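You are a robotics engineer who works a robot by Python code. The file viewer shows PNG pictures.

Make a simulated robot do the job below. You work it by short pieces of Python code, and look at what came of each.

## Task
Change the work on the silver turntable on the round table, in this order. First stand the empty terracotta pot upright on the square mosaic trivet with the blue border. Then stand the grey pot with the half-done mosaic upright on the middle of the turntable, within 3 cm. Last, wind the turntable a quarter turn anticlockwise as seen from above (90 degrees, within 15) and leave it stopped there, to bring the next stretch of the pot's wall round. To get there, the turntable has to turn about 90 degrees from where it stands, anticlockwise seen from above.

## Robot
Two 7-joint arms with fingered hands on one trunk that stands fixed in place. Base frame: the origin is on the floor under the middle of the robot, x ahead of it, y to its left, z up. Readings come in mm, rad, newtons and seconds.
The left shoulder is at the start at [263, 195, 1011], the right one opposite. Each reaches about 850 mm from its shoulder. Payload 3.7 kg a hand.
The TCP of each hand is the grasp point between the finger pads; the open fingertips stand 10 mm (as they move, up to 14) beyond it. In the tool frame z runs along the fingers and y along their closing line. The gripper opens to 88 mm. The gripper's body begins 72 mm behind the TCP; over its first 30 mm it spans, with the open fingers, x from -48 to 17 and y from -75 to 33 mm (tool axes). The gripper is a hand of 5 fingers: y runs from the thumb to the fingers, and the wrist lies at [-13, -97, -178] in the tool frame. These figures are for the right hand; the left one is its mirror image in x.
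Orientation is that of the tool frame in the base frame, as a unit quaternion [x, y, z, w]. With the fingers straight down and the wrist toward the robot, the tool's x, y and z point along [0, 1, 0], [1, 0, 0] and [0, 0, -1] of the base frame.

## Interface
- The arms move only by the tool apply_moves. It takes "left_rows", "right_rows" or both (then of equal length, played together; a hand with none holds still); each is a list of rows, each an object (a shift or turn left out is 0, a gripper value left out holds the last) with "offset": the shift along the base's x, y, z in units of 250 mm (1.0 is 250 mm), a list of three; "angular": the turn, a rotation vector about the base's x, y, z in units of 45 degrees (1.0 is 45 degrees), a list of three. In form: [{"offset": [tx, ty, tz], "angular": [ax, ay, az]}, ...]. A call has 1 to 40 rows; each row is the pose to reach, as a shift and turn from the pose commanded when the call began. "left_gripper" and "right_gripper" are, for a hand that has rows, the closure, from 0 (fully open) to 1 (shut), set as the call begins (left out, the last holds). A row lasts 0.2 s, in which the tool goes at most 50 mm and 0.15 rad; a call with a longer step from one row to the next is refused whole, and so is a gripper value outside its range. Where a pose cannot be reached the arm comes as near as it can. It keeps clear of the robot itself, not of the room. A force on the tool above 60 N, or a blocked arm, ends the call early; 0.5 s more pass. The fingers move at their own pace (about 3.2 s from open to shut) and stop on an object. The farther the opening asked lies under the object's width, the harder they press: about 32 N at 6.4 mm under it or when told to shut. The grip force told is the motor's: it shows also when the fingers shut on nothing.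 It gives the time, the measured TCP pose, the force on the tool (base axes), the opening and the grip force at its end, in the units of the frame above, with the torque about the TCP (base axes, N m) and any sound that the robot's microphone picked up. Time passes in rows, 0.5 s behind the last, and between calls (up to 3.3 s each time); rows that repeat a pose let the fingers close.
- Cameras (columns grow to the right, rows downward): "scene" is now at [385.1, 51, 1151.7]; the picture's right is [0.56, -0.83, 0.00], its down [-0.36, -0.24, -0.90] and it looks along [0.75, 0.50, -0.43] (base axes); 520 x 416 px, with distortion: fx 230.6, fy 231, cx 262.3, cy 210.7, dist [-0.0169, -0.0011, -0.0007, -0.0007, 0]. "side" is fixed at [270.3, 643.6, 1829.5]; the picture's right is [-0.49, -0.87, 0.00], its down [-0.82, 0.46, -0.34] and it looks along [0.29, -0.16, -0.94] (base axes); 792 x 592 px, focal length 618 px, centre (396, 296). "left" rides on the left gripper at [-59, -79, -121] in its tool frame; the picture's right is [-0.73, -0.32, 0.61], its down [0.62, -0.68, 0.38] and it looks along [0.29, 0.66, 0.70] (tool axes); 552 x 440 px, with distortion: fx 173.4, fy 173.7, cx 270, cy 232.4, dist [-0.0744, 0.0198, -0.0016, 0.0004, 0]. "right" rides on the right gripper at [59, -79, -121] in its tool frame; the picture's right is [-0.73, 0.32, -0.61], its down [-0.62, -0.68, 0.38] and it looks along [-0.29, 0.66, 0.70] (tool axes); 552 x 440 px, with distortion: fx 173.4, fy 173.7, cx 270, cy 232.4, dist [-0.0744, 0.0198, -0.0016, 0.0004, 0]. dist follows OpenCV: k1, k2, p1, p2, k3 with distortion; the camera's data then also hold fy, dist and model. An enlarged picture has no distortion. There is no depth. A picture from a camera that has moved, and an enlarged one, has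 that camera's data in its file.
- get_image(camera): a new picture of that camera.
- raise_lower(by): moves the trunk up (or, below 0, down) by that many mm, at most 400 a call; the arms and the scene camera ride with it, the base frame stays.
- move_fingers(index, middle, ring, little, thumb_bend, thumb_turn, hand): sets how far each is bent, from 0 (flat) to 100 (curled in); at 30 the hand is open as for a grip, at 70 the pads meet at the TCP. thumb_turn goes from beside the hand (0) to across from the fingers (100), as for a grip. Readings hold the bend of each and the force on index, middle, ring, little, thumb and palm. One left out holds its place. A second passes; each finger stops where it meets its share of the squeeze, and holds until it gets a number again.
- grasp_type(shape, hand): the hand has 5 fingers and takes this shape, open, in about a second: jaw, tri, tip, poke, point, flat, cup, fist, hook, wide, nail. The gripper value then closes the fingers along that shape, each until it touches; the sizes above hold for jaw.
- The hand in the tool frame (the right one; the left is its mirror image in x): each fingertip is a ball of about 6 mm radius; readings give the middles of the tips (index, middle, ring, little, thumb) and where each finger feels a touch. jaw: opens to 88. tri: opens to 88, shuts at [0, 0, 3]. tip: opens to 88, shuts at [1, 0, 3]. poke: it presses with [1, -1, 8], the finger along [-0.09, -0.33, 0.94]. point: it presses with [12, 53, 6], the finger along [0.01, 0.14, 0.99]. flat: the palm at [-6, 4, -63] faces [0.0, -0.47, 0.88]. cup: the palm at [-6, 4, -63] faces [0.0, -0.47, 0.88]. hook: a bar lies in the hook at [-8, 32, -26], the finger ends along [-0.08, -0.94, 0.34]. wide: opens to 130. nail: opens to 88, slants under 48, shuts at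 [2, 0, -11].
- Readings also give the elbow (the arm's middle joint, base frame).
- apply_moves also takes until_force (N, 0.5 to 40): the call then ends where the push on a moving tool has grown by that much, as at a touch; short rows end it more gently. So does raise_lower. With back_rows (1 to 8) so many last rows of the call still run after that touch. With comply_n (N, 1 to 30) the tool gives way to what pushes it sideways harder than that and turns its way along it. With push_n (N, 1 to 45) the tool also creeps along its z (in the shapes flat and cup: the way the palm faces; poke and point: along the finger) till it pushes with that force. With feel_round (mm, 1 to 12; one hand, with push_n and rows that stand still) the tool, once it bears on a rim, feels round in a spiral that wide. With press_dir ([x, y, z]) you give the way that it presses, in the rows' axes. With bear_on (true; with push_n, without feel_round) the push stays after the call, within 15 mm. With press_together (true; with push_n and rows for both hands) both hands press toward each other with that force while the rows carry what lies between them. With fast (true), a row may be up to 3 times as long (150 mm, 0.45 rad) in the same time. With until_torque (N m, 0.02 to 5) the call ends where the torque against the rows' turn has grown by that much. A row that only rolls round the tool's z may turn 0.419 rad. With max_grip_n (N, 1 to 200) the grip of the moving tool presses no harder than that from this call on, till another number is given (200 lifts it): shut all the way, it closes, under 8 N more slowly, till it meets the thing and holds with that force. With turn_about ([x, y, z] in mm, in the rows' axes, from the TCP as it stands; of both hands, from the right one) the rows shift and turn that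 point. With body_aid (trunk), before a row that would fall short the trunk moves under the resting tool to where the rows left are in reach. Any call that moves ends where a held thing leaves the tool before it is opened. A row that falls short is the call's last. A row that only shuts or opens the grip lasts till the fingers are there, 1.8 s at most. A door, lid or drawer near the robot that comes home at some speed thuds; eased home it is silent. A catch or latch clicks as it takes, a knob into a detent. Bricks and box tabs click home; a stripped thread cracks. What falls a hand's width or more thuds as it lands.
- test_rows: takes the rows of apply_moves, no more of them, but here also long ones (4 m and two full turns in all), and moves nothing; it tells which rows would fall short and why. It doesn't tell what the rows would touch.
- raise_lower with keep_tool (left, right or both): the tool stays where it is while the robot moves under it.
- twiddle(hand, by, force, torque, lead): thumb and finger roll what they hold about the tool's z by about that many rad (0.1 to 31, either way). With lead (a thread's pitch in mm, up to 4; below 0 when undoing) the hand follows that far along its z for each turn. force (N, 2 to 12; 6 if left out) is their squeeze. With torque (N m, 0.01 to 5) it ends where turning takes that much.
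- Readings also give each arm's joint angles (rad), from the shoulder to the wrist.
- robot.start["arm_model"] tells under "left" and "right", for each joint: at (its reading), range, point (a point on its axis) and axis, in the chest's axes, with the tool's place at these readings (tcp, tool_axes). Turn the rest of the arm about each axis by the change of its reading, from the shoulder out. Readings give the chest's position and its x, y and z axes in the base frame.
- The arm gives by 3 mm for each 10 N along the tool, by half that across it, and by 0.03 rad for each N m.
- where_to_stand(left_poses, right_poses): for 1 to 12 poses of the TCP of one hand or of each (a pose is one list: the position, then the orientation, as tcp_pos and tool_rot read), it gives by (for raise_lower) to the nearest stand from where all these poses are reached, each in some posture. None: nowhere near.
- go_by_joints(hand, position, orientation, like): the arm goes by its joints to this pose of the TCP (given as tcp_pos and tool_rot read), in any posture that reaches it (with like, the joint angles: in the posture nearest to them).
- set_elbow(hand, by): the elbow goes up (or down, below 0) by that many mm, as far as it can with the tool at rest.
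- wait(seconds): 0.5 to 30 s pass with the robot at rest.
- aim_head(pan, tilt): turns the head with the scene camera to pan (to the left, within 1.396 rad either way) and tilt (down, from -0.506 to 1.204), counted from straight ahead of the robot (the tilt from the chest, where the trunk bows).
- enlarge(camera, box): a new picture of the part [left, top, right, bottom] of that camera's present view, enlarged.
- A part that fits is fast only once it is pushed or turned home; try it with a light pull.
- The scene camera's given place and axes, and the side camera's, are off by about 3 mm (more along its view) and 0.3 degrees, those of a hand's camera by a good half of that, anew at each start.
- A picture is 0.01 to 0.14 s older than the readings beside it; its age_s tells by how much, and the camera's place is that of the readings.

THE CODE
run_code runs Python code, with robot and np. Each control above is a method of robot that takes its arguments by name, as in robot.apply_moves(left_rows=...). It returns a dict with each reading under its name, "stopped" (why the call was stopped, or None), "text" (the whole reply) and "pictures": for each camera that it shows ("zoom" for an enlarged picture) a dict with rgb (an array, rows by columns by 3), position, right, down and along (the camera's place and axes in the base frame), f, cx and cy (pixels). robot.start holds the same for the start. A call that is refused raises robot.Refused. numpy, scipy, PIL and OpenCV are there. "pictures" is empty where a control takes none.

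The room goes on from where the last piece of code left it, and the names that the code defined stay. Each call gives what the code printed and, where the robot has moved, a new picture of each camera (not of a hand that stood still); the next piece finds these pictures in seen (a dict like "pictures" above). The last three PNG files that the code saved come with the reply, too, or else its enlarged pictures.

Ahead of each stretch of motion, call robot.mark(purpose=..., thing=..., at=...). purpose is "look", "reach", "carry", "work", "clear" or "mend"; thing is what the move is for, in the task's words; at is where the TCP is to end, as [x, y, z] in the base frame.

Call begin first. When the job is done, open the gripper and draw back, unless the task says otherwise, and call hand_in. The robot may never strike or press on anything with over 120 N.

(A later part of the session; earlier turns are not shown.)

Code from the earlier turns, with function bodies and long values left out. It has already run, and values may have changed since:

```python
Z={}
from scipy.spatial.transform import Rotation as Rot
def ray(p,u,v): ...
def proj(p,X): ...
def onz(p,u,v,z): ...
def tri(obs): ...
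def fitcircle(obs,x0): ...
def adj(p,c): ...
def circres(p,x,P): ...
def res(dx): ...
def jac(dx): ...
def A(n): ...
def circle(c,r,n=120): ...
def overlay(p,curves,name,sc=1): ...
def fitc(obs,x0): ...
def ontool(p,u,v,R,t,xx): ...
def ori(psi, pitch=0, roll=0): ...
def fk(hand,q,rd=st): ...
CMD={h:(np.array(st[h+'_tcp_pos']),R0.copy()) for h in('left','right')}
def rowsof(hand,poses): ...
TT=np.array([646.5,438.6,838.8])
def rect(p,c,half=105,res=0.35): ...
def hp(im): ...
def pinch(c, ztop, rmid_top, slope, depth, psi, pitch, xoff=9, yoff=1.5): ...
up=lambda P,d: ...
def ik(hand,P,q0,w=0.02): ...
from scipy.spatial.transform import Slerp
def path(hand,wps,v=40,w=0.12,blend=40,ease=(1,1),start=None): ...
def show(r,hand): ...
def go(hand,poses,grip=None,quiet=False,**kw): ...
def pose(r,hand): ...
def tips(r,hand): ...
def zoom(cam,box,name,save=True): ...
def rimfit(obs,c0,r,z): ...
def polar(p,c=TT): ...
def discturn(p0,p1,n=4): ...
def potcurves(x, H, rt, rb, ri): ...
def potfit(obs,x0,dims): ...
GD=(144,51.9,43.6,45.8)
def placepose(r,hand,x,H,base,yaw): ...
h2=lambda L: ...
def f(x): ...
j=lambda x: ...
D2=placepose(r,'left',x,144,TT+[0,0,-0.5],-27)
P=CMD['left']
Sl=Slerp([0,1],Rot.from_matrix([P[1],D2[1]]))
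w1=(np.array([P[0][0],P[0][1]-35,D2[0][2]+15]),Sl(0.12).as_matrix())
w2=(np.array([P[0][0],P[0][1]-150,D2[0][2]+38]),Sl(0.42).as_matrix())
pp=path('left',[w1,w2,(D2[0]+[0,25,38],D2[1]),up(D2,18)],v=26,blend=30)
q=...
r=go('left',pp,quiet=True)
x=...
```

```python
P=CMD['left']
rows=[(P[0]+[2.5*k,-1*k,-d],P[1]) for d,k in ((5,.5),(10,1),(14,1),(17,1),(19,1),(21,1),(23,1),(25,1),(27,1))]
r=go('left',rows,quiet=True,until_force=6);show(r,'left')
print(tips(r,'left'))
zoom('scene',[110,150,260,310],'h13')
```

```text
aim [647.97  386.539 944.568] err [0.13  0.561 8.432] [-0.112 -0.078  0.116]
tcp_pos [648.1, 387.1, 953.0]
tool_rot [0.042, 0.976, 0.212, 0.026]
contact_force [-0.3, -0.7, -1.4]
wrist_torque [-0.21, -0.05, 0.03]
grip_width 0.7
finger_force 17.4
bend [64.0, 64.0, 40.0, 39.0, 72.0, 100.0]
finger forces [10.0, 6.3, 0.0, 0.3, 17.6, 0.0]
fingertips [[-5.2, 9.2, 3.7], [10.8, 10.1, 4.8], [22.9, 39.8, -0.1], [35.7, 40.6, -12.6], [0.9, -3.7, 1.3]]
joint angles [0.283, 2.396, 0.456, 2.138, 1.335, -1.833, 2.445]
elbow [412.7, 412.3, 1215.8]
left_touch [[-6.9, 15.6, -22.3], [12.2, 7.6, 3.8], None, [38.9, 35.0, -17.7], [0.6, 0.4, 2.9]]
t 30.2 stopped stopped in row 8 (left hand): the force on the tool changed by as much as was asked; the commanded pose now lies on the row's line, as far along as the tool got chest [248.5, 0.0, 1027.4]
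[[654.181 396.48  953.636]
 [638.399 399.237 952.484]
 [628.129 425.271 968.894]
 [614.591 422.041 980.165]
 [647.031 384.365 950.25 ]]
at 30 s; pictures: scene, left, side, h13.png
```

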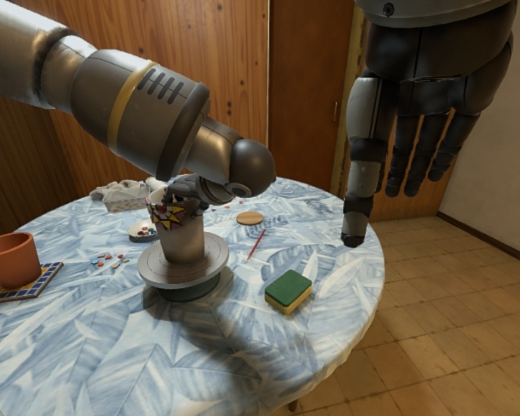

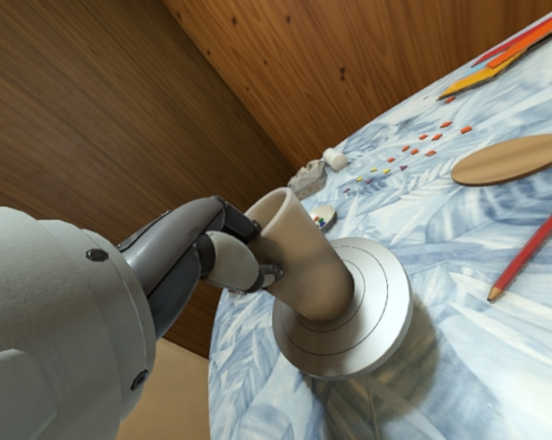

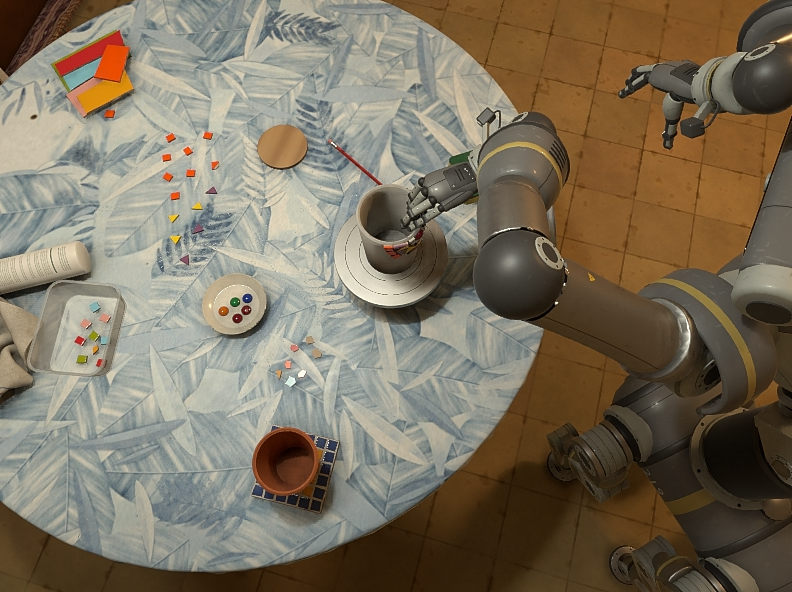

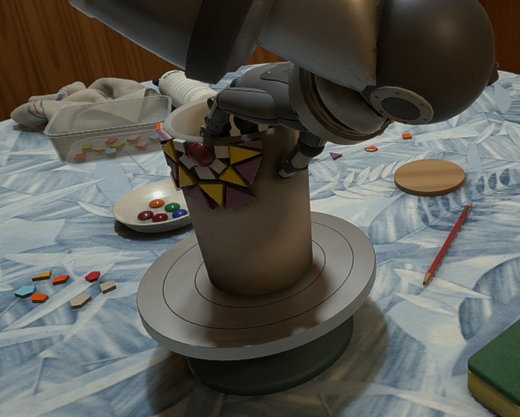

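```python
robot.mark(purpose='clear',thing='grey pot with the half-done mosaic',at=[500.,520.,1050.])
r=robot.move_fingers(index=40,middle=40,little=35,thumb_bend=41,hand='left');show(r,'left');print(tips(r,'left'))
zoom('side',[320,170,470,320],'s14');print(discturn(A('s_empty'),A('s14')),discturn(A('s_tt0'),A('s14')))
```

```text
tcp_pos [648.3, 387.0, 952.6]
tool_rot [0.042, 0.976, 0.211, 0.028]
contact_force [-0.3, 0.7, 0.0]
wrist_torque [0.0, -0.02, 0.02]
grip_width 62.7
finger_force 0.1
bend [40.0, 40.0, 40.0, 36.0, 42.0, 99.0]
finger forces [0.0, 0.0, 0.0, 0.0, 0.1, 0.1]
fingertips [[-4.2, 39.5, 3.2], [10.2, 38.8, 3.5], [22.9, 39.8, -0.1], [36.1, 45.2, -14.1], [-0.3, -38.7, 2.3]]
joint angles [0.283, 2.393, 0.456, 2.14, 1.333, -1.829, 2.449]
elbow [414.5, 411.8, 1213.9]
t 31.3 stopped None chest [248.4, 0.0, 1027.4]
[[655.483 423.759 966.213]
 [641.129 424.598 965.118]
 [628.303 425.222 968.337]
 [614.536 425.625 982.818]
 [646.049 352.798 934.483]]
[(0.5, 0.52), (-10.0, 0.11), (134.5, 0.11), (-97.75, 0.09)] [(5.25, 0.63), (-41.0, 0.15), (-76.25, 0.13), (-169.75, 0.12)]
at 31 s; pictures: scene, left, side, s14.png, pol.png
```

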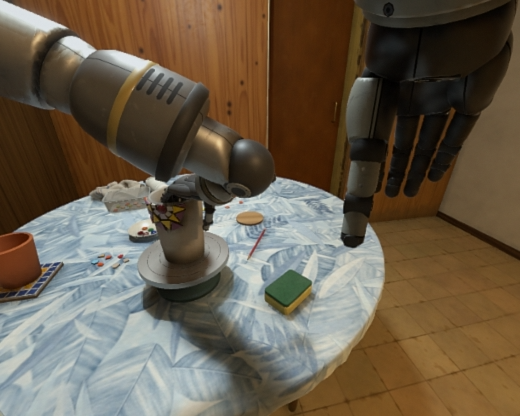

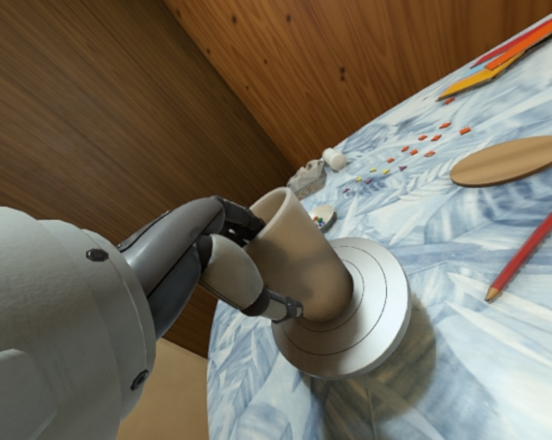

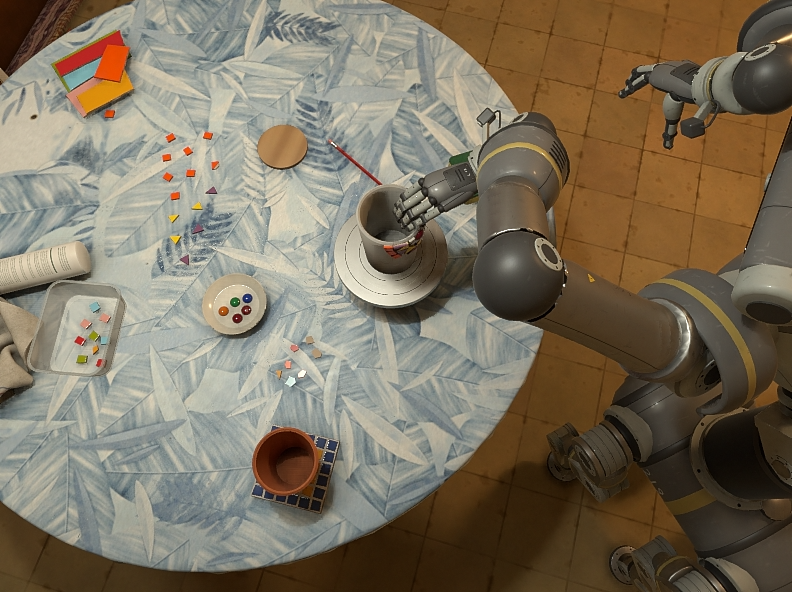

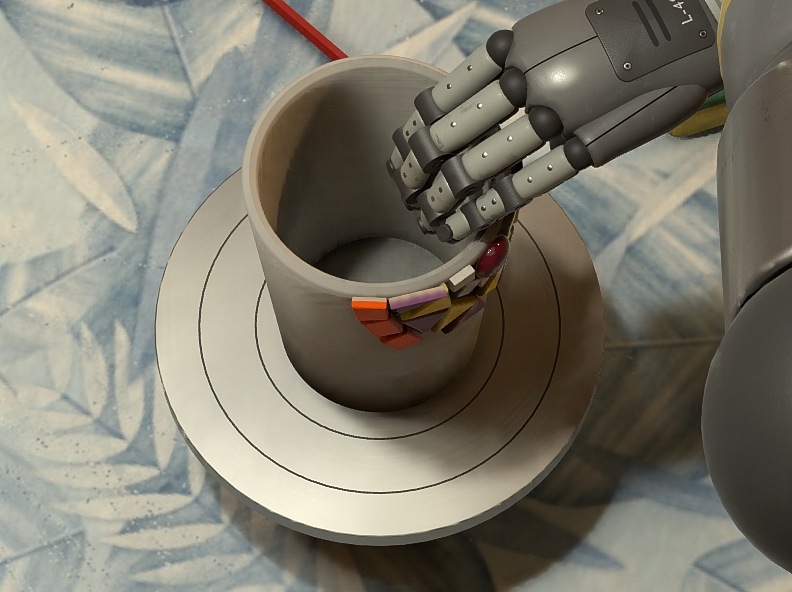

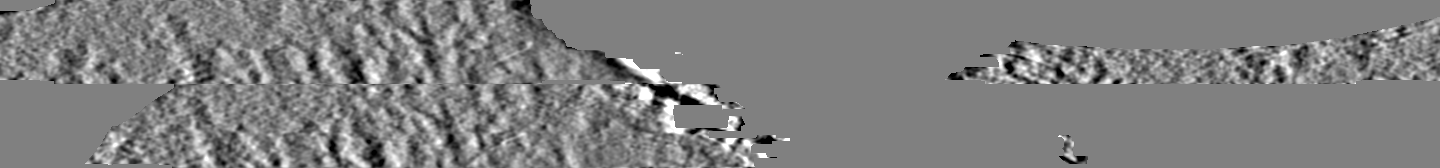

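```python
TC=np.array([647.5,438.3,838.0]);TIP=np.array([12,53,6.]);RW=83
def fing(a,psi,dz=0):
    R=ori(psi,0);p=TC+[RW*np.cos(np.radians(a)),RW*np.sin(np.radians(a)),dz];return p-R@TIP,R
A0,A1,PS0,PS1=-152,-64.5,38,92
P=CMD['left']
LEND=(np.array([430,520,1050.]),ori(30,14))
pl=path('left',[(P[0]+[3,0,85],P[1]),LEND],v=40,w=0.14,blend=30)
print(len(pl),[p[0].round() for p in pl]);print(robot.test_rows(left_rows=rowsof('left',pl))['text'])
H0=fing(A0,PS0,15)
prr=path('right',[(H0[0]+[-12,-25,75],H0[1]),H0],v=40,blend=35)
arc=[fing(A0+(A1-A0)*k,PS0+(PS1-PS0)*k) for k in np.linspace(0,1,10)]
print(len(prr),[p[0].round() for p in prr])
n0=len(pl)-4;N=n0+len(prr)
L=pl+[pl[-1]]*(N-len(pl));Rw=[CMD['right']]*n0+prr
print(N,robot.test_rows(left_rows=rowsof('left',L+[pl[-1]]*10),right_rows=rowsof('right',Rw+arc))['text'])
q=np.array(r['right_joint angles'])
for P_ in prr[::3]+arc[::3]:
    q,e=ik('right',P_,q);J=fk('right',q)[2];print(P_[0].round(),q,round(e,3),J[3].round(),J[5].round())
q=np.array(r['left_joint angles'])
for P_ in pl[::2]+pl[-1:]:
    q,e=ik('left',P_,q);J=fk('left',q)[2];print(P_[0].round(),q,round(e,3),J[3].round(),J[5].round())
```

```text
12 [array([648., 387., 962.]), array([649., 387., 983.]), array([ 650.,  387., 1016.]), array([ 629.,  400., 1039.]), array([ 599.,  418., 1041.]), array([ 569.,  436., 1042.]), array([ 540.,  454., 1044.]), array([ 510.,  472., 1046.]), array([ 480.,  490., 1047.]), array([ 454.,  506., 1049.]), array([ 437.,  516., 1050.]), array([ 430.,  520., 1050.])]
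every row is in reach
left fingertips at the last pose, as now bent (base frame): [[466.0, 534.0, 1055.0], [459.0, 547.0, 1055.0], [453.0, 559.0, 1058.0], [447.0, 571.0, 1073.0], [398.0, 501.0, 1037.0]]
13 [array([ 559.,   77., 1081.]), array([ 557.,   95., 1070.]), array([ 553.,  123., 1054.]), array([ 549.,  155., 1036.]), array([ 546.,  186., 1018.]), array([ 542.,  218., 1000.]), array([538., 250., 981.]), array([534., 281., 963.]), array([530., 312., 944.]), array([531., 336., 917.]), array([535., 348., 887.]), array([539., 355., 867.]), array([540., 357., 859.])]
21 right hand would fall short: row 18, 19, 20, 21, 22, 23, 29, 30, 31 (row 18: joint 2 at its end (1 is at the shoulder); short by 5.0 mm and 0.0 rad; no clear posture reaches the last pose from here; it does with the tool turned by [0.262, 0.017, 0.0] rad about the base axes; with body_aid the robot looks for a place from which the rows are in reach)
left fingertips at the last pose, as now bent (base frame): [[466.0, 534.0, 1055.0], [459.0, 547.0, 1055.0], [453.0, 559.0, 1058.0], [447.0, 571.0, 1073.0], [398.0, 501.0, 1037.0]]
right fingertips at the last pose, as now bent (base frame): [[690.0, 359.0, 842.0], [704.0, 361.0, 841.0], [718.0, 361.0, 844.0], [731.0, 360.0, 860.0], [699.0, 261.0, 843.0]]
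[ 559.   77. 1081.] [ 2.842  0.147 -1.144  1.949 -1.612  1.998 -1.406] 0.0 [ 556. -217. 1168.] [ 462.   62. 1258.]
[ 549.  155. 1036.] [ 2.784 -0.021 -1.225  1.89  -1.738  1.849 -1.484] 0.0 [ 565. -160. 1148.] [ 457.  122. 1214.]
[538. 250. 981.] [ 2.715 -0.228 -1.336  1.73  -1.878  1.642 -1.641] 0.0 [ 561.  -92. 1119.] [ 456.  196. 1159.]
[531. 336. 917.] [ 2.779 -0.401 -1.568  1.517 -1.842  1.255 -1.761] 0.043 [ 535.  -38. 1123.] [ 464.  261. 1094.]
[540. 357. 859.] [ 2.496 -0.401 -1.571  1.516 -2.105  1.285 -1.794] 0.198 [ 555.  -38. 1042.] [ 480.  261. 1034.]
[540. 357. 844.] [ 2.425 -0.401 -1.571  1.519 -2.169  1.306 -1.804] 0.2 [ 557.  -38. 1021.] [ 480.  261. 1018.]
[583. 318. 844.] [ 2.412 -0.275 -1.556  1.507 -2.045  1.15  -2.23 ] 0.0 [ 574.  -76. 1018.] [ 539.  231. 1022.]
[639. 301. 844.] [ 2.33  -0.2   -1.47   1.337 -1.819  1.041 -2.865] 0.0 [ 582. -100.  995.] [ 624.  205. 1022.]
[697. 311. 844.] [ 2.552 -0.197 -1.769  1.29  -1.571  0.685 -3.002] 0.579 [ 580. -101. 1057.] [ 645.  197. 1010.]
[648. 387. 962.] [ 0.309  2.395  0.46   2.13   1.346 -1.841  2.418] 0.0 [ 409.  411. 1219.] [ 617.  227. 1083.]
[ 650.  387. 1016.] [ 0.414  2.403  0.491  2.071  1.393 -1.879  2.275] 0.0 [ 387.  408. 1235.] [ 618.  228. 1137.]
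[ 599.  418. 1041.] [ 0.777  2.157  0.348  2.266  1.256 -1.849  1.961] 0.0 [ 299.  466. 1202.] [ 537.  273. 1168.]
[ 540.  454. 1044.] [ 1.479  2.178 -0.249  2.406  1.26  -1.525  1.583] 0.001 [ 173.  472. 1174.] [ 448.  334. 1179.]
[ 480.  490. 1047.] [ 1.959  2.367 -0.663  2.385  1.431 -1.196  1.043] 0.0 [  68.  441. 1126.] [ 367.  401. 1190.]
[ 437.  516. 1050.] [ 2.199  2.438 -0.819  2.275  1.655 -1.153  0.562] 0.0 [  31.  427. 1076.] [ 313.  454. 1198.]
[ 430.  520. 1050.] [ 2.227  2.446 -0.835  2.252  1.693 -1.159  0.488] 0.0 [  28.  425. 1069.] [ 305.  462. 1199.]
at 31 s; pictures: scene, side
```

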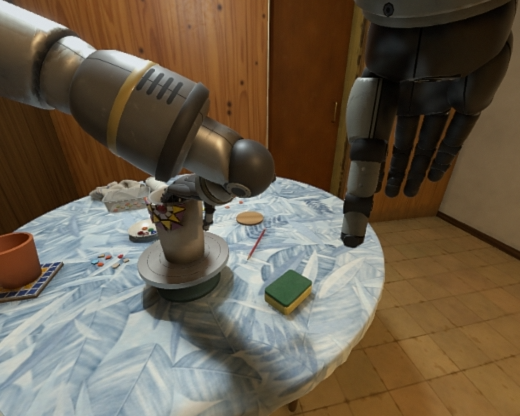

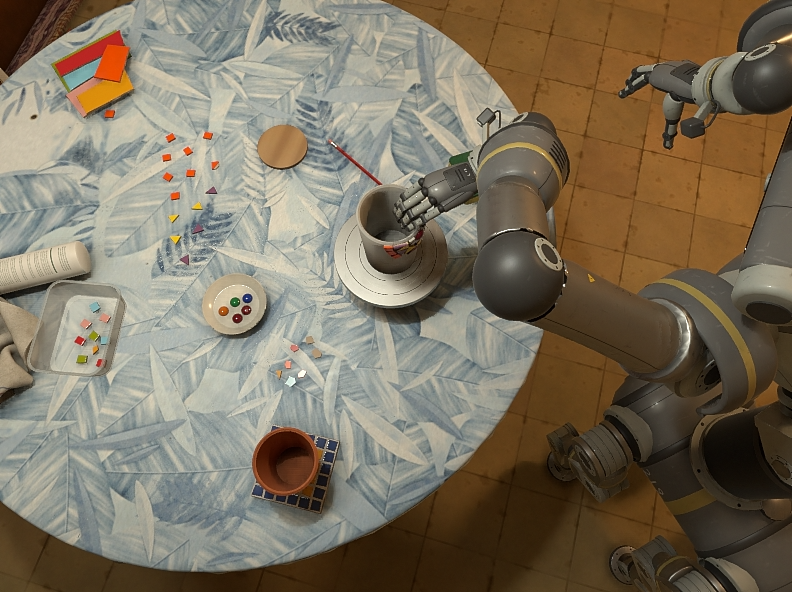

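```python
for A0,PS0,PS1 in [(-135,58,72),(-140,62,72),(-130,52,68),(-135,55,65),(-125,50,65)]:
    A1=A0+87.5
    H0=fing(A0,PS0,15)
    prr=path('right',[(H0[0]+[-10,-25,75],H0[1]),H0],v=40,blend=35)
    arc=[fing(A0+(A1-A0)*k,PS0+(PS1-PS0)*k) for k in np.linspace(0,1.15,10)]
    n0=len(pl)-4;N=n0+len(prr)
    L=pl+[pl[-1]]*(N-len(pl));Rw=[CMD['right']]*n0+prr
    print(A0,PS0,PS1,robot.test_rows(left_rows=rowsof('left',L+[pl[-1]]*10),right_rows=rowsof('right',Rw+arc))['text'].split('\n')[0])
    q=np.array(r['right_joint angles'])
    for i,P_ in enumerate(prr[::3]+arc[::3]):
        q,e=ik('right',P_,q);J=fk('right',q)[2]
        if P_ is arc[0] or P_ is arc[-1]:print('  ',P_[0].round(),q,round(e,3),J[3].round(),J[5].round())
```

```text
-135 58 72 right hand would fall short: row 30, 31 (row 30: joint 7 at its end (1 is at the shoulder); short by 13.0 mm and 0.017 rad; no clear posture reaches the last pose from here; it does with the tool turned by [0.244, -0.07, 0.0] rad about the base axes; with body_aid the robot looks for a place from which the rows are in reach)
   [571. 328. 844.] [ 2.394 -0.307 -1.541  1.493 -2.053  1.158 -2.258] 0.0 [ 571.  -66. 1013.] [ 530.  239. 1022.]
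   [713. 337. 844.] [ 2.465 -0.34  -1.661  0.981 -1.573  0.836 -3.002] 0.224 [ 565.  -56. 1031.] [ 672.  233. 1017.]
-140 62 72 right hand would fall short: row 31, 32 (row 31: joint 7 at its end (1 is at the shoulder); short by 8.0 mm and 0.017 rad; no clear posture reaches the last pose from here; it does with the tool turned by [0.227, 0.122, 0.0] rad about the base axes; with body_aid the robot looks for a place from which the rows are in reach)
   [570. 333. 844.] [ 2.378 -0.31  -1.528  1.472 -2.028  1.132 -2.351] 0.0 [ 570.  -65. 1009.] [ 535.  241. 1022.]
   [708. 331. 844.] [ 2.462 -0.325 -1.652  1.003 -1.573  0.851 -3.002] 0.176 [ 568.  -61. 1031.] [ 672.  229. 1018.]
-130 52 68 right hand would fall short: row 31 (row 31: joint 7 at its end (1 is at the shoulder); short by 18.0 mm and 0.035 rad; no clear posture reaches the last pose from here; it does with the tool turned by [0.244, -0.087, 0.0] rad about the base axes; with body_aid the robot looks for a place from which the rows are in reach)
   [571. 326. 844.] [ 2.419 -0.316 -1.56   1.508 -2.081  1.199 -2.122] 0.0 [ 569.  -63. 1020.] [ 521.  241. 1022.]
   [713. 344. 844.] [ 2.454 -0.383 -1.644  0.903 -1.574  0.863 -3.002] 0.148 [ 559.  -43. 1028.] [ 675.  243. 1019.]
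-135 55 65 right hand would fall short: row 31 (row 31: the arm would meet the robot's body; short by 7.0 mm and 0.017 rad; no clear posture reaches the last pose from here; it does with the tool turned by [0.244, 0.087, 0.0] rad about the base axes; with body_aid the robot looks for a place from which the rows are in reach)
   [568. 329. 844.] [ 2.409 -0.319 -1.553  1.498 -2.068  1.178 -2.183] 0.0 [ 569.  -62. 1017.] [ 523.  243. 1022.]
   [706. 338. 844.] [ 2.421 -0.392 -1.579  0.878 -1.62   0.931 -3.002] 0.007 [ 558.  -41. 1020.] [ 678.  244. 1022.]
-125 50 65 right hand would fall short: row 29, 30 (row 29: the arm would meet the robot's body; short by 4.0 mm and 0.0 rad; no clear posture reaches the last pose from here; it does with the tool turned by [0.244, -0.105, 0.0] rad about the base axes; with body_aid the robot looks for a place from which the rows are in reach)
   [575. 322. 844.] [ 2.425 -0.31  -1.565  1.513 -2.087  1.21  -2.087] 0.0 [ 570.  -65. 1022.] [ 522.  240. 1022.]
   [714. 351. 844.] [ 2.42  -0.401 -1.592  0.863 -1.622  0.891 -3.002] 0.107 [ 557.  -38. 1019.] [ 678.  246. 1018.]
at 31 s; pictures: scene, side
```

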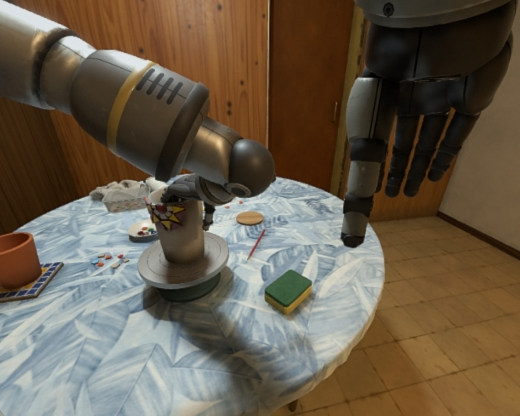

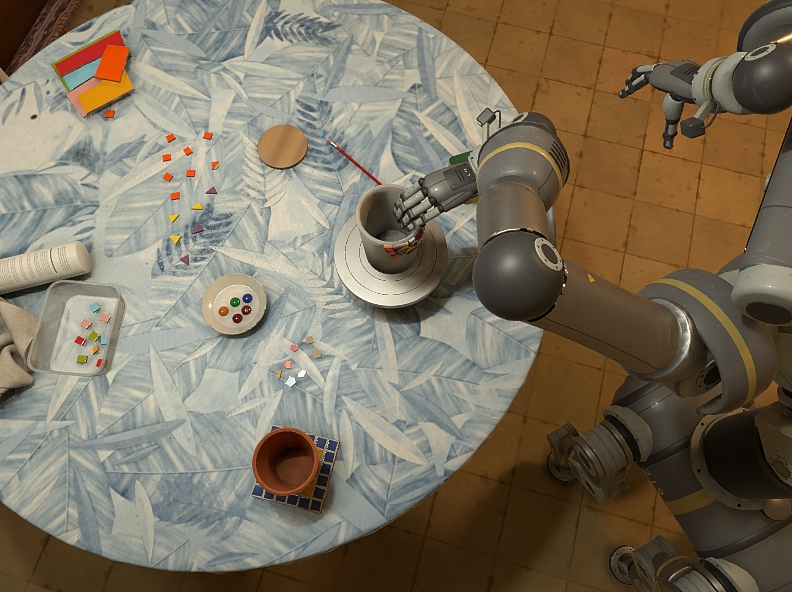

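```python
TIP=np.array([-12,53,6.])
P=CMD['left']
for A0,PS0,PS1 in [(-118,85,105),(-125,90,100),(-130,95,100)]:
    A1=A0+87.5
    H0=fing(A0,PS0,15)
    pa=path('left',[(P[0]+[3,0,48],P[1]),(np.array([635,305,1000.]),ori(PS0,15)),up(H0,70),H0],v=35,blend=22)
    arc=[fing(A0+(A1-A0)*k,PS0+(PS1-PS0)*k) for k in np.linspace(0,1.15,10)]
    print(A0,PS0,PS1,len(pa),robot.test_rows(left_rows=rowsof('left',pa+arc))['text'].split('\n')[0])
    q=np.array(r['left_joint angles'])
    for i,P_ in enumerate(pa[::3]+arc[::3]):
        q,e=ik('left',P_,q);J=fk('left',q)[2]
        print('  ',P_[0].round(),q,round(e,3),J[3].round(),J[5].round())
```

```text
-118 85 105 11 every row is in reach
   [649. 387. 960.] [ 0.306  2.395  0.46   2.131  1.344 -1.84   2.421] 0.0 [ 410.  411. 1218.] [ 617.  227. 1081.]
   [ 642.  341. 1000.] [ 0.356  2.448  0.589  2.091  1.543 -1.88   2.367] 0.0 [ 404.  394. 1238.] [ 614.  193. 1136.]
   [601. 312. 944.] [ 0.353  2.299  0.62   2.239  1.672 -1.766  2.479] 0.0 [ 389.  431. 1209.] [ 579.  207. 1116.]
   [592. 313. 866.] [ 0.212  2.246  0.552  2.321  1.534 -1.644  2.61 ] 0.0 [ 409.  445. 1177.] [ 571.  218. 1044.]
   [592. 313. 844.] [ 0.153  2.254  0.536  2.326  1.485 -1.61   2.654] 0.0 [ 420.  443. 1169.] [ 571.  218. 1022.]
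   [646. 302. 844.] [ 0.025  2.392  0.614  2.082  1.6   -1.592  2.668] 0.0 [ 462.  409. 1172.] [ 638.  205. 1022.]
   [698. 320. 844.] [-0.067  2.457  0.634  1.818  1.663 -1.599  2.605] 0.0 [ 486.  391. 1162.] [ 703.  222. 1022.]
   [732. 359. 844.] [-0.133  2.468  0.625  1.586  1.696 -1.616  2.526] 0.0 [ 497.  388. 1148.] [ 750.  263. 1022.]
-125 90 100 11 every row is in reach
   [649. 387. 960.] [ 0.306  2.395  0.46   2.131  1.345 -1.84   2.421] 0.0 [ 410.  411. 1218.] [ 617.  227. 1081.]
   [ 642.  341. 1000.] [ 0.342  2.464  0.592  2.065  1.574 -1.898  2.398] 0.0 [ 408.  390. 1239.] [ 621.  192. 1136.]
   [598. 315. 944.] [ 0.347  2.308  0.614  2.217  1.713 -1.79   2.54 ] 0.0 [ 392.  429. 1210.] [ 585.  208. 1116.]
   [588. 317. 867.] [ 0.212  2.248  0.545  2.305  1.576 -1.663  2.669] 0.0 [ 409.  444. 1177.] [ 575.  220. 1044.]
   [588. 317. 844.] [ 0.153  2.256  0.53   2.31   1.529 -1.627  2.711] 0.0 [ 420.  443. 1169.] [ 575.  220. 1022.]
   [637. 302. 844.] [ 0.038  2.386  0.607  2.109  1.612 -1.598  2.701] 0.0 [ 459.  410. 1174.] [ 631.  204. 1022.]
   [687. 314. 844.] [-0.042  2.446  0.627  1.884  1.644 -1.589  2.612] 0.0 [ 481.  394. 1166.] [ 687.  216. 1022.]
   [722. 350. 844.] [-0.094  2.45   0.615  1.69   1.646 -1.583  2.503] 0.0 [ 489.  394. 1155.] [ 729.  252. 1022.]
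-130 95 100 11 every row is in reach
   [649. 387. 961.] [ 0.306  2.395  0.46   2.131  1.345 -1.84   2.421] 0.0 [ 410.  411. 1218.] [ 617.  227. 1081.]
   [ 642.  340. 1000.] [ 0.327  2.479  0.594  2.038  1.606 -1.915  2.429] 0.0 [ 413.  386. 1239.] [ 629.  190. 1137.]
   [597. 317. 944.] [ 0.336  2.322  0.608  2.186  1.754 -1.809  2.598] 0.0 [ 395.  426. 1211.] [ 594.  210. 1116.]
   [587. 321. 867.] [ 0.206  2.256  0.541  2.277  1.619 -1.676  2.722] 0.0 [ 411.  443. 1178.] [ 583.  223. 1044.]
   [587. 321. 844.] [ 0.148  2.263  0.526  2.283  1.574 -1.638  2.763] 0.0 [ 422.  441. 1170.] [ 583.  223. 1022.]
   [633. 302. 844.] [ 0.039  2.39   0.604  2.106  1.644 -1.607  2.743] 0.0 [ 459.  409. 1174.] [ 632.  204. 1022.]
   [682. 310. 844.] [-0.037  2.451  0.626  1.898  1.662 -1.593  2.642] 0.0 [ 481.  393. 1168.] [ 684.  213. 1022.]
   [718. 343. 844.] [-0.085  2.454  0.613  1.717  1.648 -1.579  2.517] 0.0 [ 488.  392. 1157.] [ 724.  246. 1022.]
at 31 s; pictures: scene, side
```

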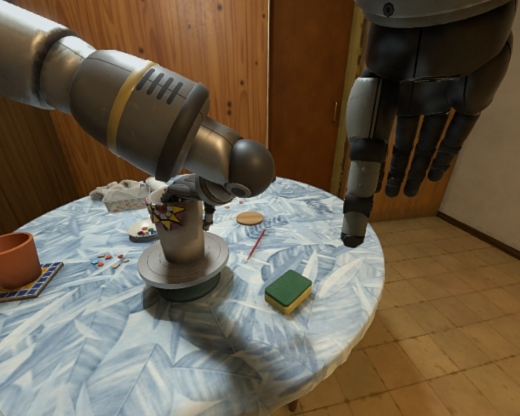

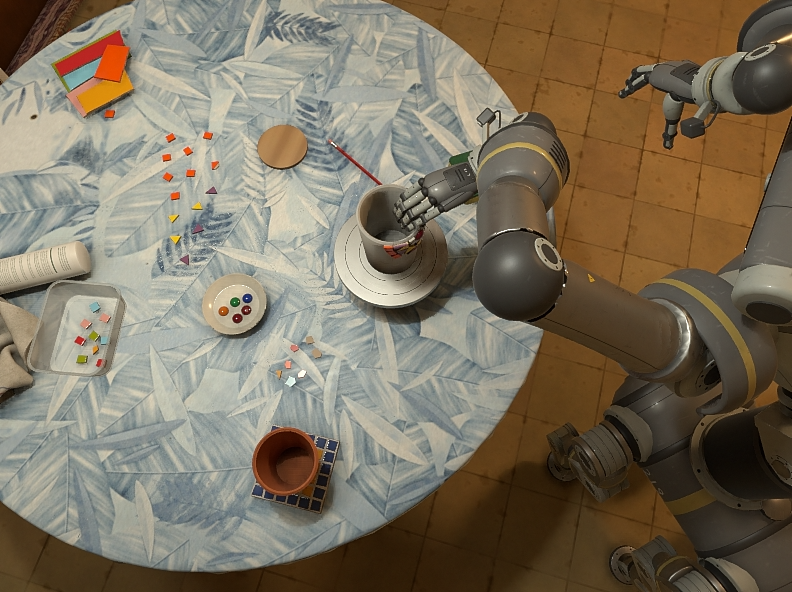

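```python
A0,PS0,PS1=-125,88,106;A1=A0+87.5
P=CMD['left'];H0=fing(A0,PS0,24)
pa=path('left',[(P[0]+[3,0,50],ori(85,23)),(np.array([622,316,1008.]),ori(PS0,6)),up(H0,75),H0],v=32,blend=22)
ht=np.vstack([np.array(r['left_fingertips']),[[-8,38,-14],[-8,37,-35],[9,48,-37],[23,46,-35],[40,38,-35],[0,-42,-45]]])
def clr(P_):
    X=ht@P_[1].T+P_[0];rr=np.hypot(X[:,0]-647,X[:,1]-438.5);z=X[:,2]
    dr=np.maximum(np.maximum(44.5-rr,rr-59),0);dz=np.maximum(z-983,0);return (np.hypot(dr,dz)-7).min()
for P_ in pa: print(P_[0].round(),round(clr(P_),1),(P_[0]+P_[1]@[13,-97,-178]).round())
arc=[fing(A0+(A1-A0)*k,PS0+(PS1-PS0)*k) for k in np.linspace(0,1.15,10)]
tr=robot.test_rows(left_rows=rowsof('left',pa+arc))['text'];print(tr)
assert tr.startswith('every') and min(clr(P_) for P_ in pa[2:])>8
robot.mark(purpose='clear',thing='grey pot with the half-done mosaic',at=[float(a) for a in H0[0]])
r=go('left',pa,quiet=True);show(r,'left')
robot.mark(purpose='reach',thing='silver turntable',at=[float(a) for a in arc[0][0]])
r=robot.grasp_type(shape='point',hand='left');show(r,'left');print(tips(r,'left'))
zoom('scene',[110,170,290,320],'h15');zoom('side',[320,170,470,320],'s15');zoom('left',[150,100,370,300],'l15')
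```

```text
[649. 387. 960.] 5.7 [ 617.  228. 1082.]
[650. 387. 978.] 18.3 [ 620.  229. 1102.]
[ 647.  377. 1002.] 28.4 [ 621.  225. 1135.]
[ 636.  349. 1006.] 21.6 [ 614.  213. 1155.]
[ 623.  323. 1004.] 23.1 [ 605.  205. 1168.]
[606. 317. 980.] 23.5 [ 590.  210. 1152.]
[592. 317. 952.] 29.3 [ 575.  218. 1128.]
[586. 318. 921.] 31.8 [ 570.  221. 1099.]
[586. 318. 893.] 31.8 [ 570.  221. 1071.]
[586. 318. 875.] 31.8 [ 570.  221. 1053.]
[586. 318. 868.] 31.8 [ 570.  221. 1046.]
every row is in reach
left fingertips at the last pose, as now bent (base frame): [[721.0, 388.0, 840.0], [707.0, 383.0, 840.0], [694.0, 380.0, 843.0], [680.0, 381.0, 856.0], [741.0, 313.0, 841.0]]
aim [586.051 317.761 868.   ] err [-0.551 -2.161 -2.7  ] [-0.002 -0.115 -0.177]
tcp_pos [585.5, 315.6, 865.3]
tool_rot [0.019, 1.0, 0.0, 0.001]
contact_force [1.0, 0.3, 0.0]
wrist_torque [0.02, -0.04, -0.02]
grip_width 62.7
finger_force 0.1
bend [40.0, 40.0, 40.0, 36.0, 42.0, 99.0]
finger forces [0.1, 0.0, 0.0, 0.1, 0.0, 0.0]
fingertips [[-4.2, 39.5, 3.2], [8.9, 38.5, 4.0], [22.9, 39.8, -0.1], [36.1, 43.8, -14.0], [-0.3, -38.7, 2.3]]
joint angles [0.216, 2.248, 0.532, 2.327, 1.553, -1.644, 2.655]
elbow [408.5, 444.0, 1180.9]
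t 34.0 stopped None chest [248.2, -0.1, 1027.7]
tcp_pos [585.7, 315.6, 865.6]
tool_rot [0.019, 1.0, 0.0, 0.002]
contact_force [-0.2, 0.3, -1.3]
wrist_torque [0.02, 0.0, -0.02]
grip_width 0.0
finger_force 0.1
bend [25.0, 96.0, 97.0, 95.0, 96.0, 60.0]
finger forces [0.1, 0.1, 0.1, 0.1, 0.0, 0.1]
fingertips [[-11.7, 56.4, -1.0], [7.0, -6.1, -42.9], [21.1, -7.3, -49.5], [30.8, -8.2, -50.6], [-14.4, 27.9, -22.1]]
joint angles [0.218, 2.25, 0.532, 2.327, 1.555, -1.644, 2.653]
elbow [408.5, 444.0, 1180.9]
t 35.6 stopped None chest [248.2, -0.1, 1027.7]
[[599.53  371.515 866.651]
 [578.302 309.774 908.471]
 [564.14  309.111 915.015]
 [554.409 308.58  916.076]
 [601.061 342.935 887.76 ]]
at 36 s; pictures: scene, left, side, h15.png, s15.png, l15.png
```

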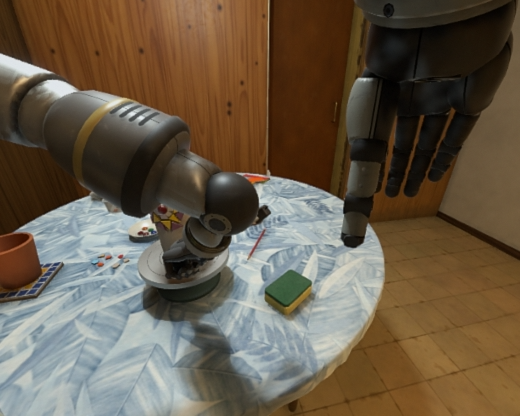

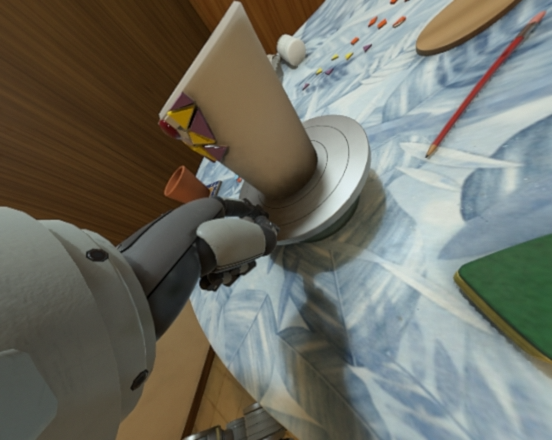

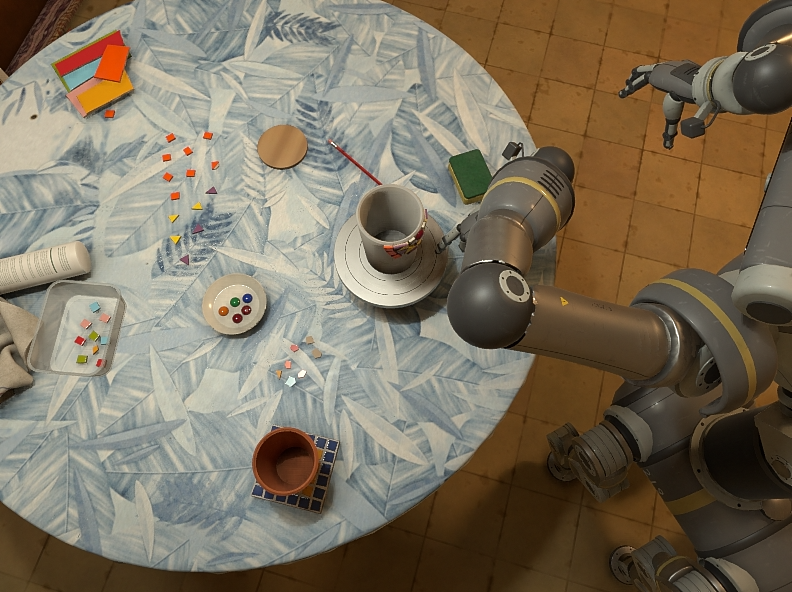

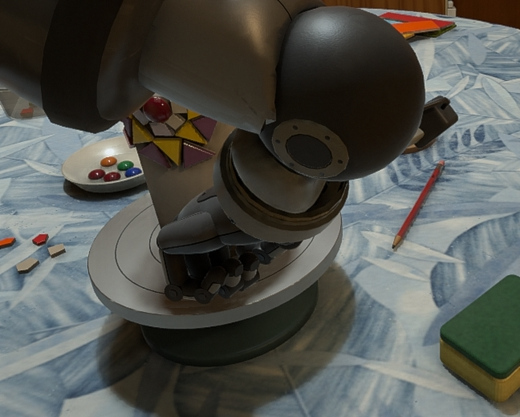

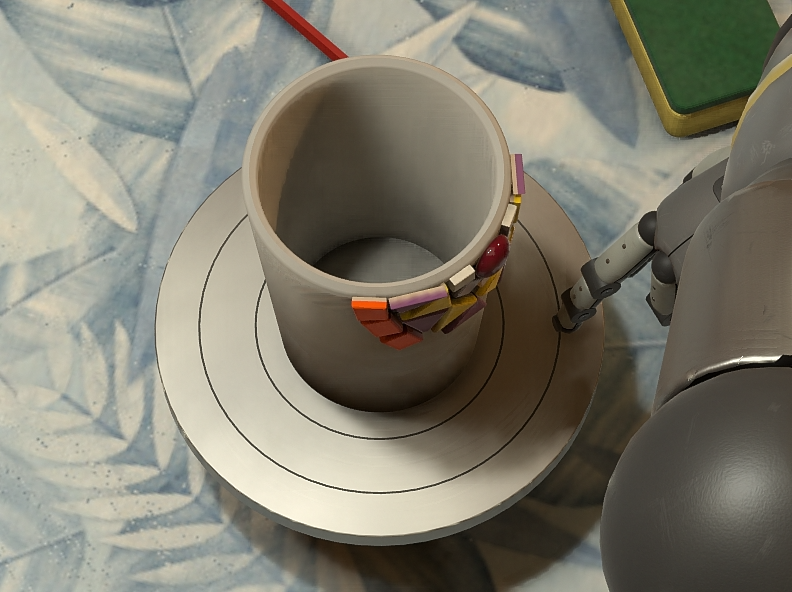

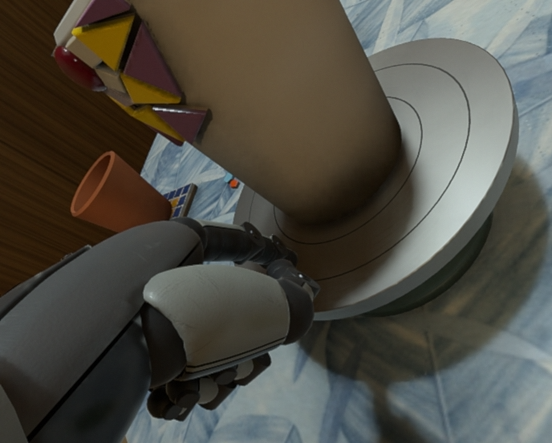

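```python
print(discturn(A('s_tt0'),A('s15')))
TIP=np.array([-11.7,56.4,5.]);RW=82
P=CMD['left']
r=go('left',[up(P,-d) for d in (5,10,15,18,20,22,24,26,28,30)],quiet=True,until_force=3);show(r,'left');print(tips(r,'left'))
```

```text
[(5.25, 0.51), (-159.5, 0.12), (-77.0, 0.12), (-138.5, 0.11)]
aim [586.051 317.761 838.   ] err [-0.351  0.639  1.3  ] [ 0.227 -0.119 -0.177]
tcp_pos [585.7, 318.4, 839.3]
tool_rot [0.019, 1.0, 0.002, 0.001]
contact_force [-0.2, -0.4, 1.7]
wrist_torque [0.1, -0.04, 0.01]
grip_width 0.0
finger_force 0.0
bend [29.0, 100.0, 100.0, 100.0, 99.0, 87.0]
finger forces [2.1, 0.0, 0.0, 0.1, 0.1, 0.0]
fingertips [[-12.4, 53.0, -0.2], [7.4, -6.2, -49.3], [21.5, -8.6, -52.4], [30.6, -7.8, -56.0], [-14.7, 25.8, -23.4]]
joint angles [0.152, 2.26, 0.508, 2.332, 1.496, -1.602, 2.704]
elbow [419.6, 444.2, 1172.5]
left_touch [[-12.0, 52.6, 4.0], None, None, None, None]
t 38.2 stopped stopped in row 10 (left hand): the force on the tool changed by as much as was asked; the commanded pose now lies on the row's line, as far along as the tool got chest [247.9, -0.1, 1026.7]
[[600.104 370.889 839.738]
 [577.968 312.29  888.56 ]
 [563.78  310.416 891.623]
 [554.71  311.546 895.209]
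 [601.321 343.53  862.832]]
at 38 s; pictures: scene, left, side, pol.png
```

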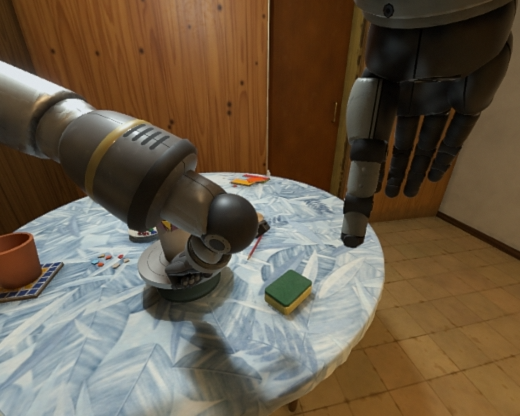

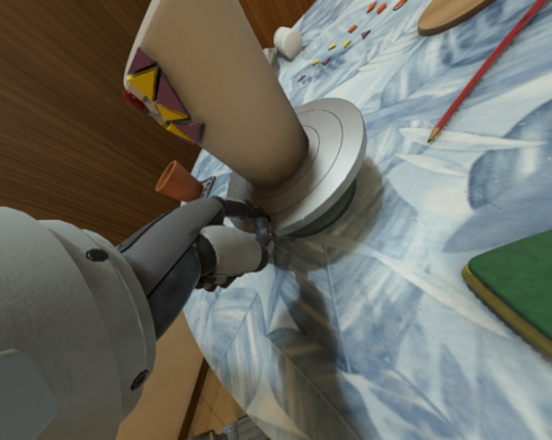

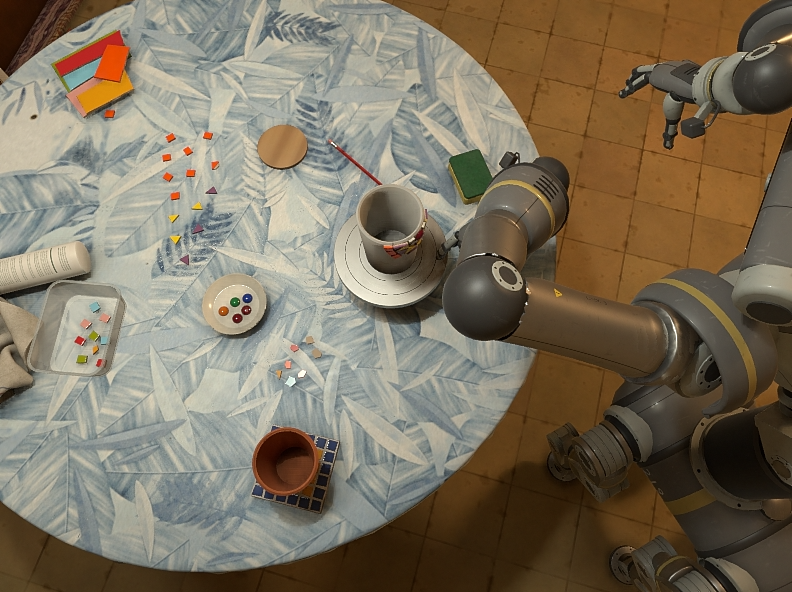

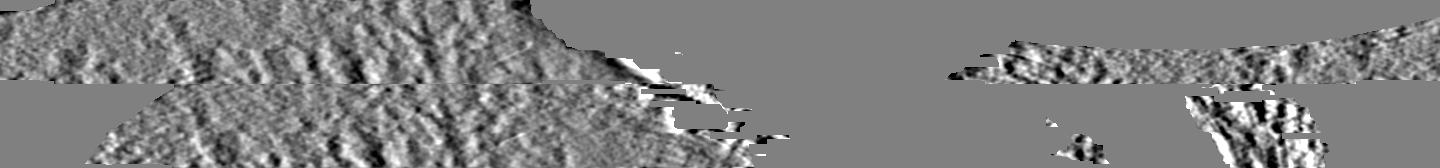

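```python
P=CMD['left'];TC=np.array([648.3,438,835.3]);TIP=np.array([-12.4,53,4.])
c0=P[0]+P[1]@TIP
Rz=lambda a:Rot.from_euler('z',a,degrees=True).as_matrix()
def arcpose(a):
    R=Rz(a*18/88)@P[1];return TC+Rz(a)@(c0-TC)-R@TIP,R
N=18
rows=[arcpose(88*(1-np.cos(np.pi*i/N))/2) for i in range(1,N+1)]
tr=robot.test_rows(left_rows=rowsof('left',rows))['text'];print(tr);assert tr.startswith('every')
robot.mark(purpose='work',thing='silver turntable',at=[float(a) for a in rows[-1][0]])
r=go('left',rows,push_n=5,press_dir=[0,0,-1])
T=tips(r,'left')[0]-TC;print(np.degrees(np.arctan2(T[1],T[0])),np.hypot(T[0],T[1]))
zoom('scene',[110,170,290,320],'h16');zoom('side',[320,170,470,320],'s16')
print(discturn(A('s_tt0'),A('s16')),discturn(A('s_empty'),A('s16')))
```

```text
every row is in reach
left fingertips at the last pose, as now bent (base frame): [[714.0, 386.0, 839.0], [711.0, 324.0, 888.0], [699.0, 319.0, 891.0], [689.0, 316.0, 895.0], [724.0, 361.0, 863.0]]
t: 42.1
left_tcp_pos: [716.7, 331.3, 839.4]
left_tool_rot: [-0.136, 0.991, 0.005, 0.003]
left_contact_force: [0.2, 0.4, 4.8]
left_wrist_torque: [0.24, 0.02, -0.03]
left_grip_width: 0.0
left_finger_force: 0.0
left_shape: point
left_bend: [29.0, 100.0, 100.0, 100.0, 99.0, 87.0]
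left_finger forces: [4.3, 0.1, 0.1, 0.0, 0.0, 0.0]
left_fingertips: [[-11.6, 53.1, 0.6], [7.4, -6.2, -49.3], [21.5, -8.6, -52.4], [30.6, -7.8, -56.0], [-14.7, 25.8, -23.4]]
left_touch: [[-12.0, 53.5, 4.2], -, -, -, -]
left_joint angles: [-0.11, 2.503, 0.607, 1.695, 1.707, -1.587, 2.608]
left_elbow: [500.2, 377.9, 1159.2]
right_tcp_pos: [559.7, 69.0, 1084.9]
right_tool_rot: [0.707, 0.707, -0.001, 0.0]
right_contact_force: [0.6, -0.2, 0.3]
right_wrist_torque: [-0.01, -0.01, 0.0]
right_grip_width: 87.7
right_finger_force: 0.0
right_shape: jaw
right_bend: [30.0, 30.0, 30.0, 30.0, 30.0, 97.0]
right_finger forces: [0.1, 0.1, 0.1, 0.0, 0.0, 0.1]
right_fingertips: [[4.8, 49.1, 2.1], [-8.9, 50.2, 3.3], [-22.9, 50.4, -0.1], [-35.8, 47.9, -15.8], [-0.3, -50.1, 0.7]]
right_joint angles: [2.841, 0.168, -1.14, 1.957, -1.602, 2.009, -1.4]
right_elbow: [556.1, -224.0, 1171.7]
left joints allow a turn about the tool's z of: [5.236, -0.698]
trunk travel left (down, up): [-44.0, 372.0]
chest position: [248.0, -0.2, 1026.7]
chest axes: [[0.6858, 0.0002, -0.7278], [0.0, 1.0, 0.0002], [0.7278, -0.0002, 0.6858]]
head pan, tilt: [0.588, 0.445]
aim [716.19 333.11 839.3 ] err [ 0.51 -1.81  0.1 ] [ 0.362 -0.218 -0.195]
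-38.77772050542566 83.72136556571027
[(94.0, 0.42), (163.75, 0.13), (166.25, 0.1), (-177.25, 0.1)] [(89.0, 0.29), (79.5, 0.1), (1.75, 0.09), (-9.0, 0.07)]
at 42 s; pictures: scene, left, side, h16.png, s16.png, pol.png
```

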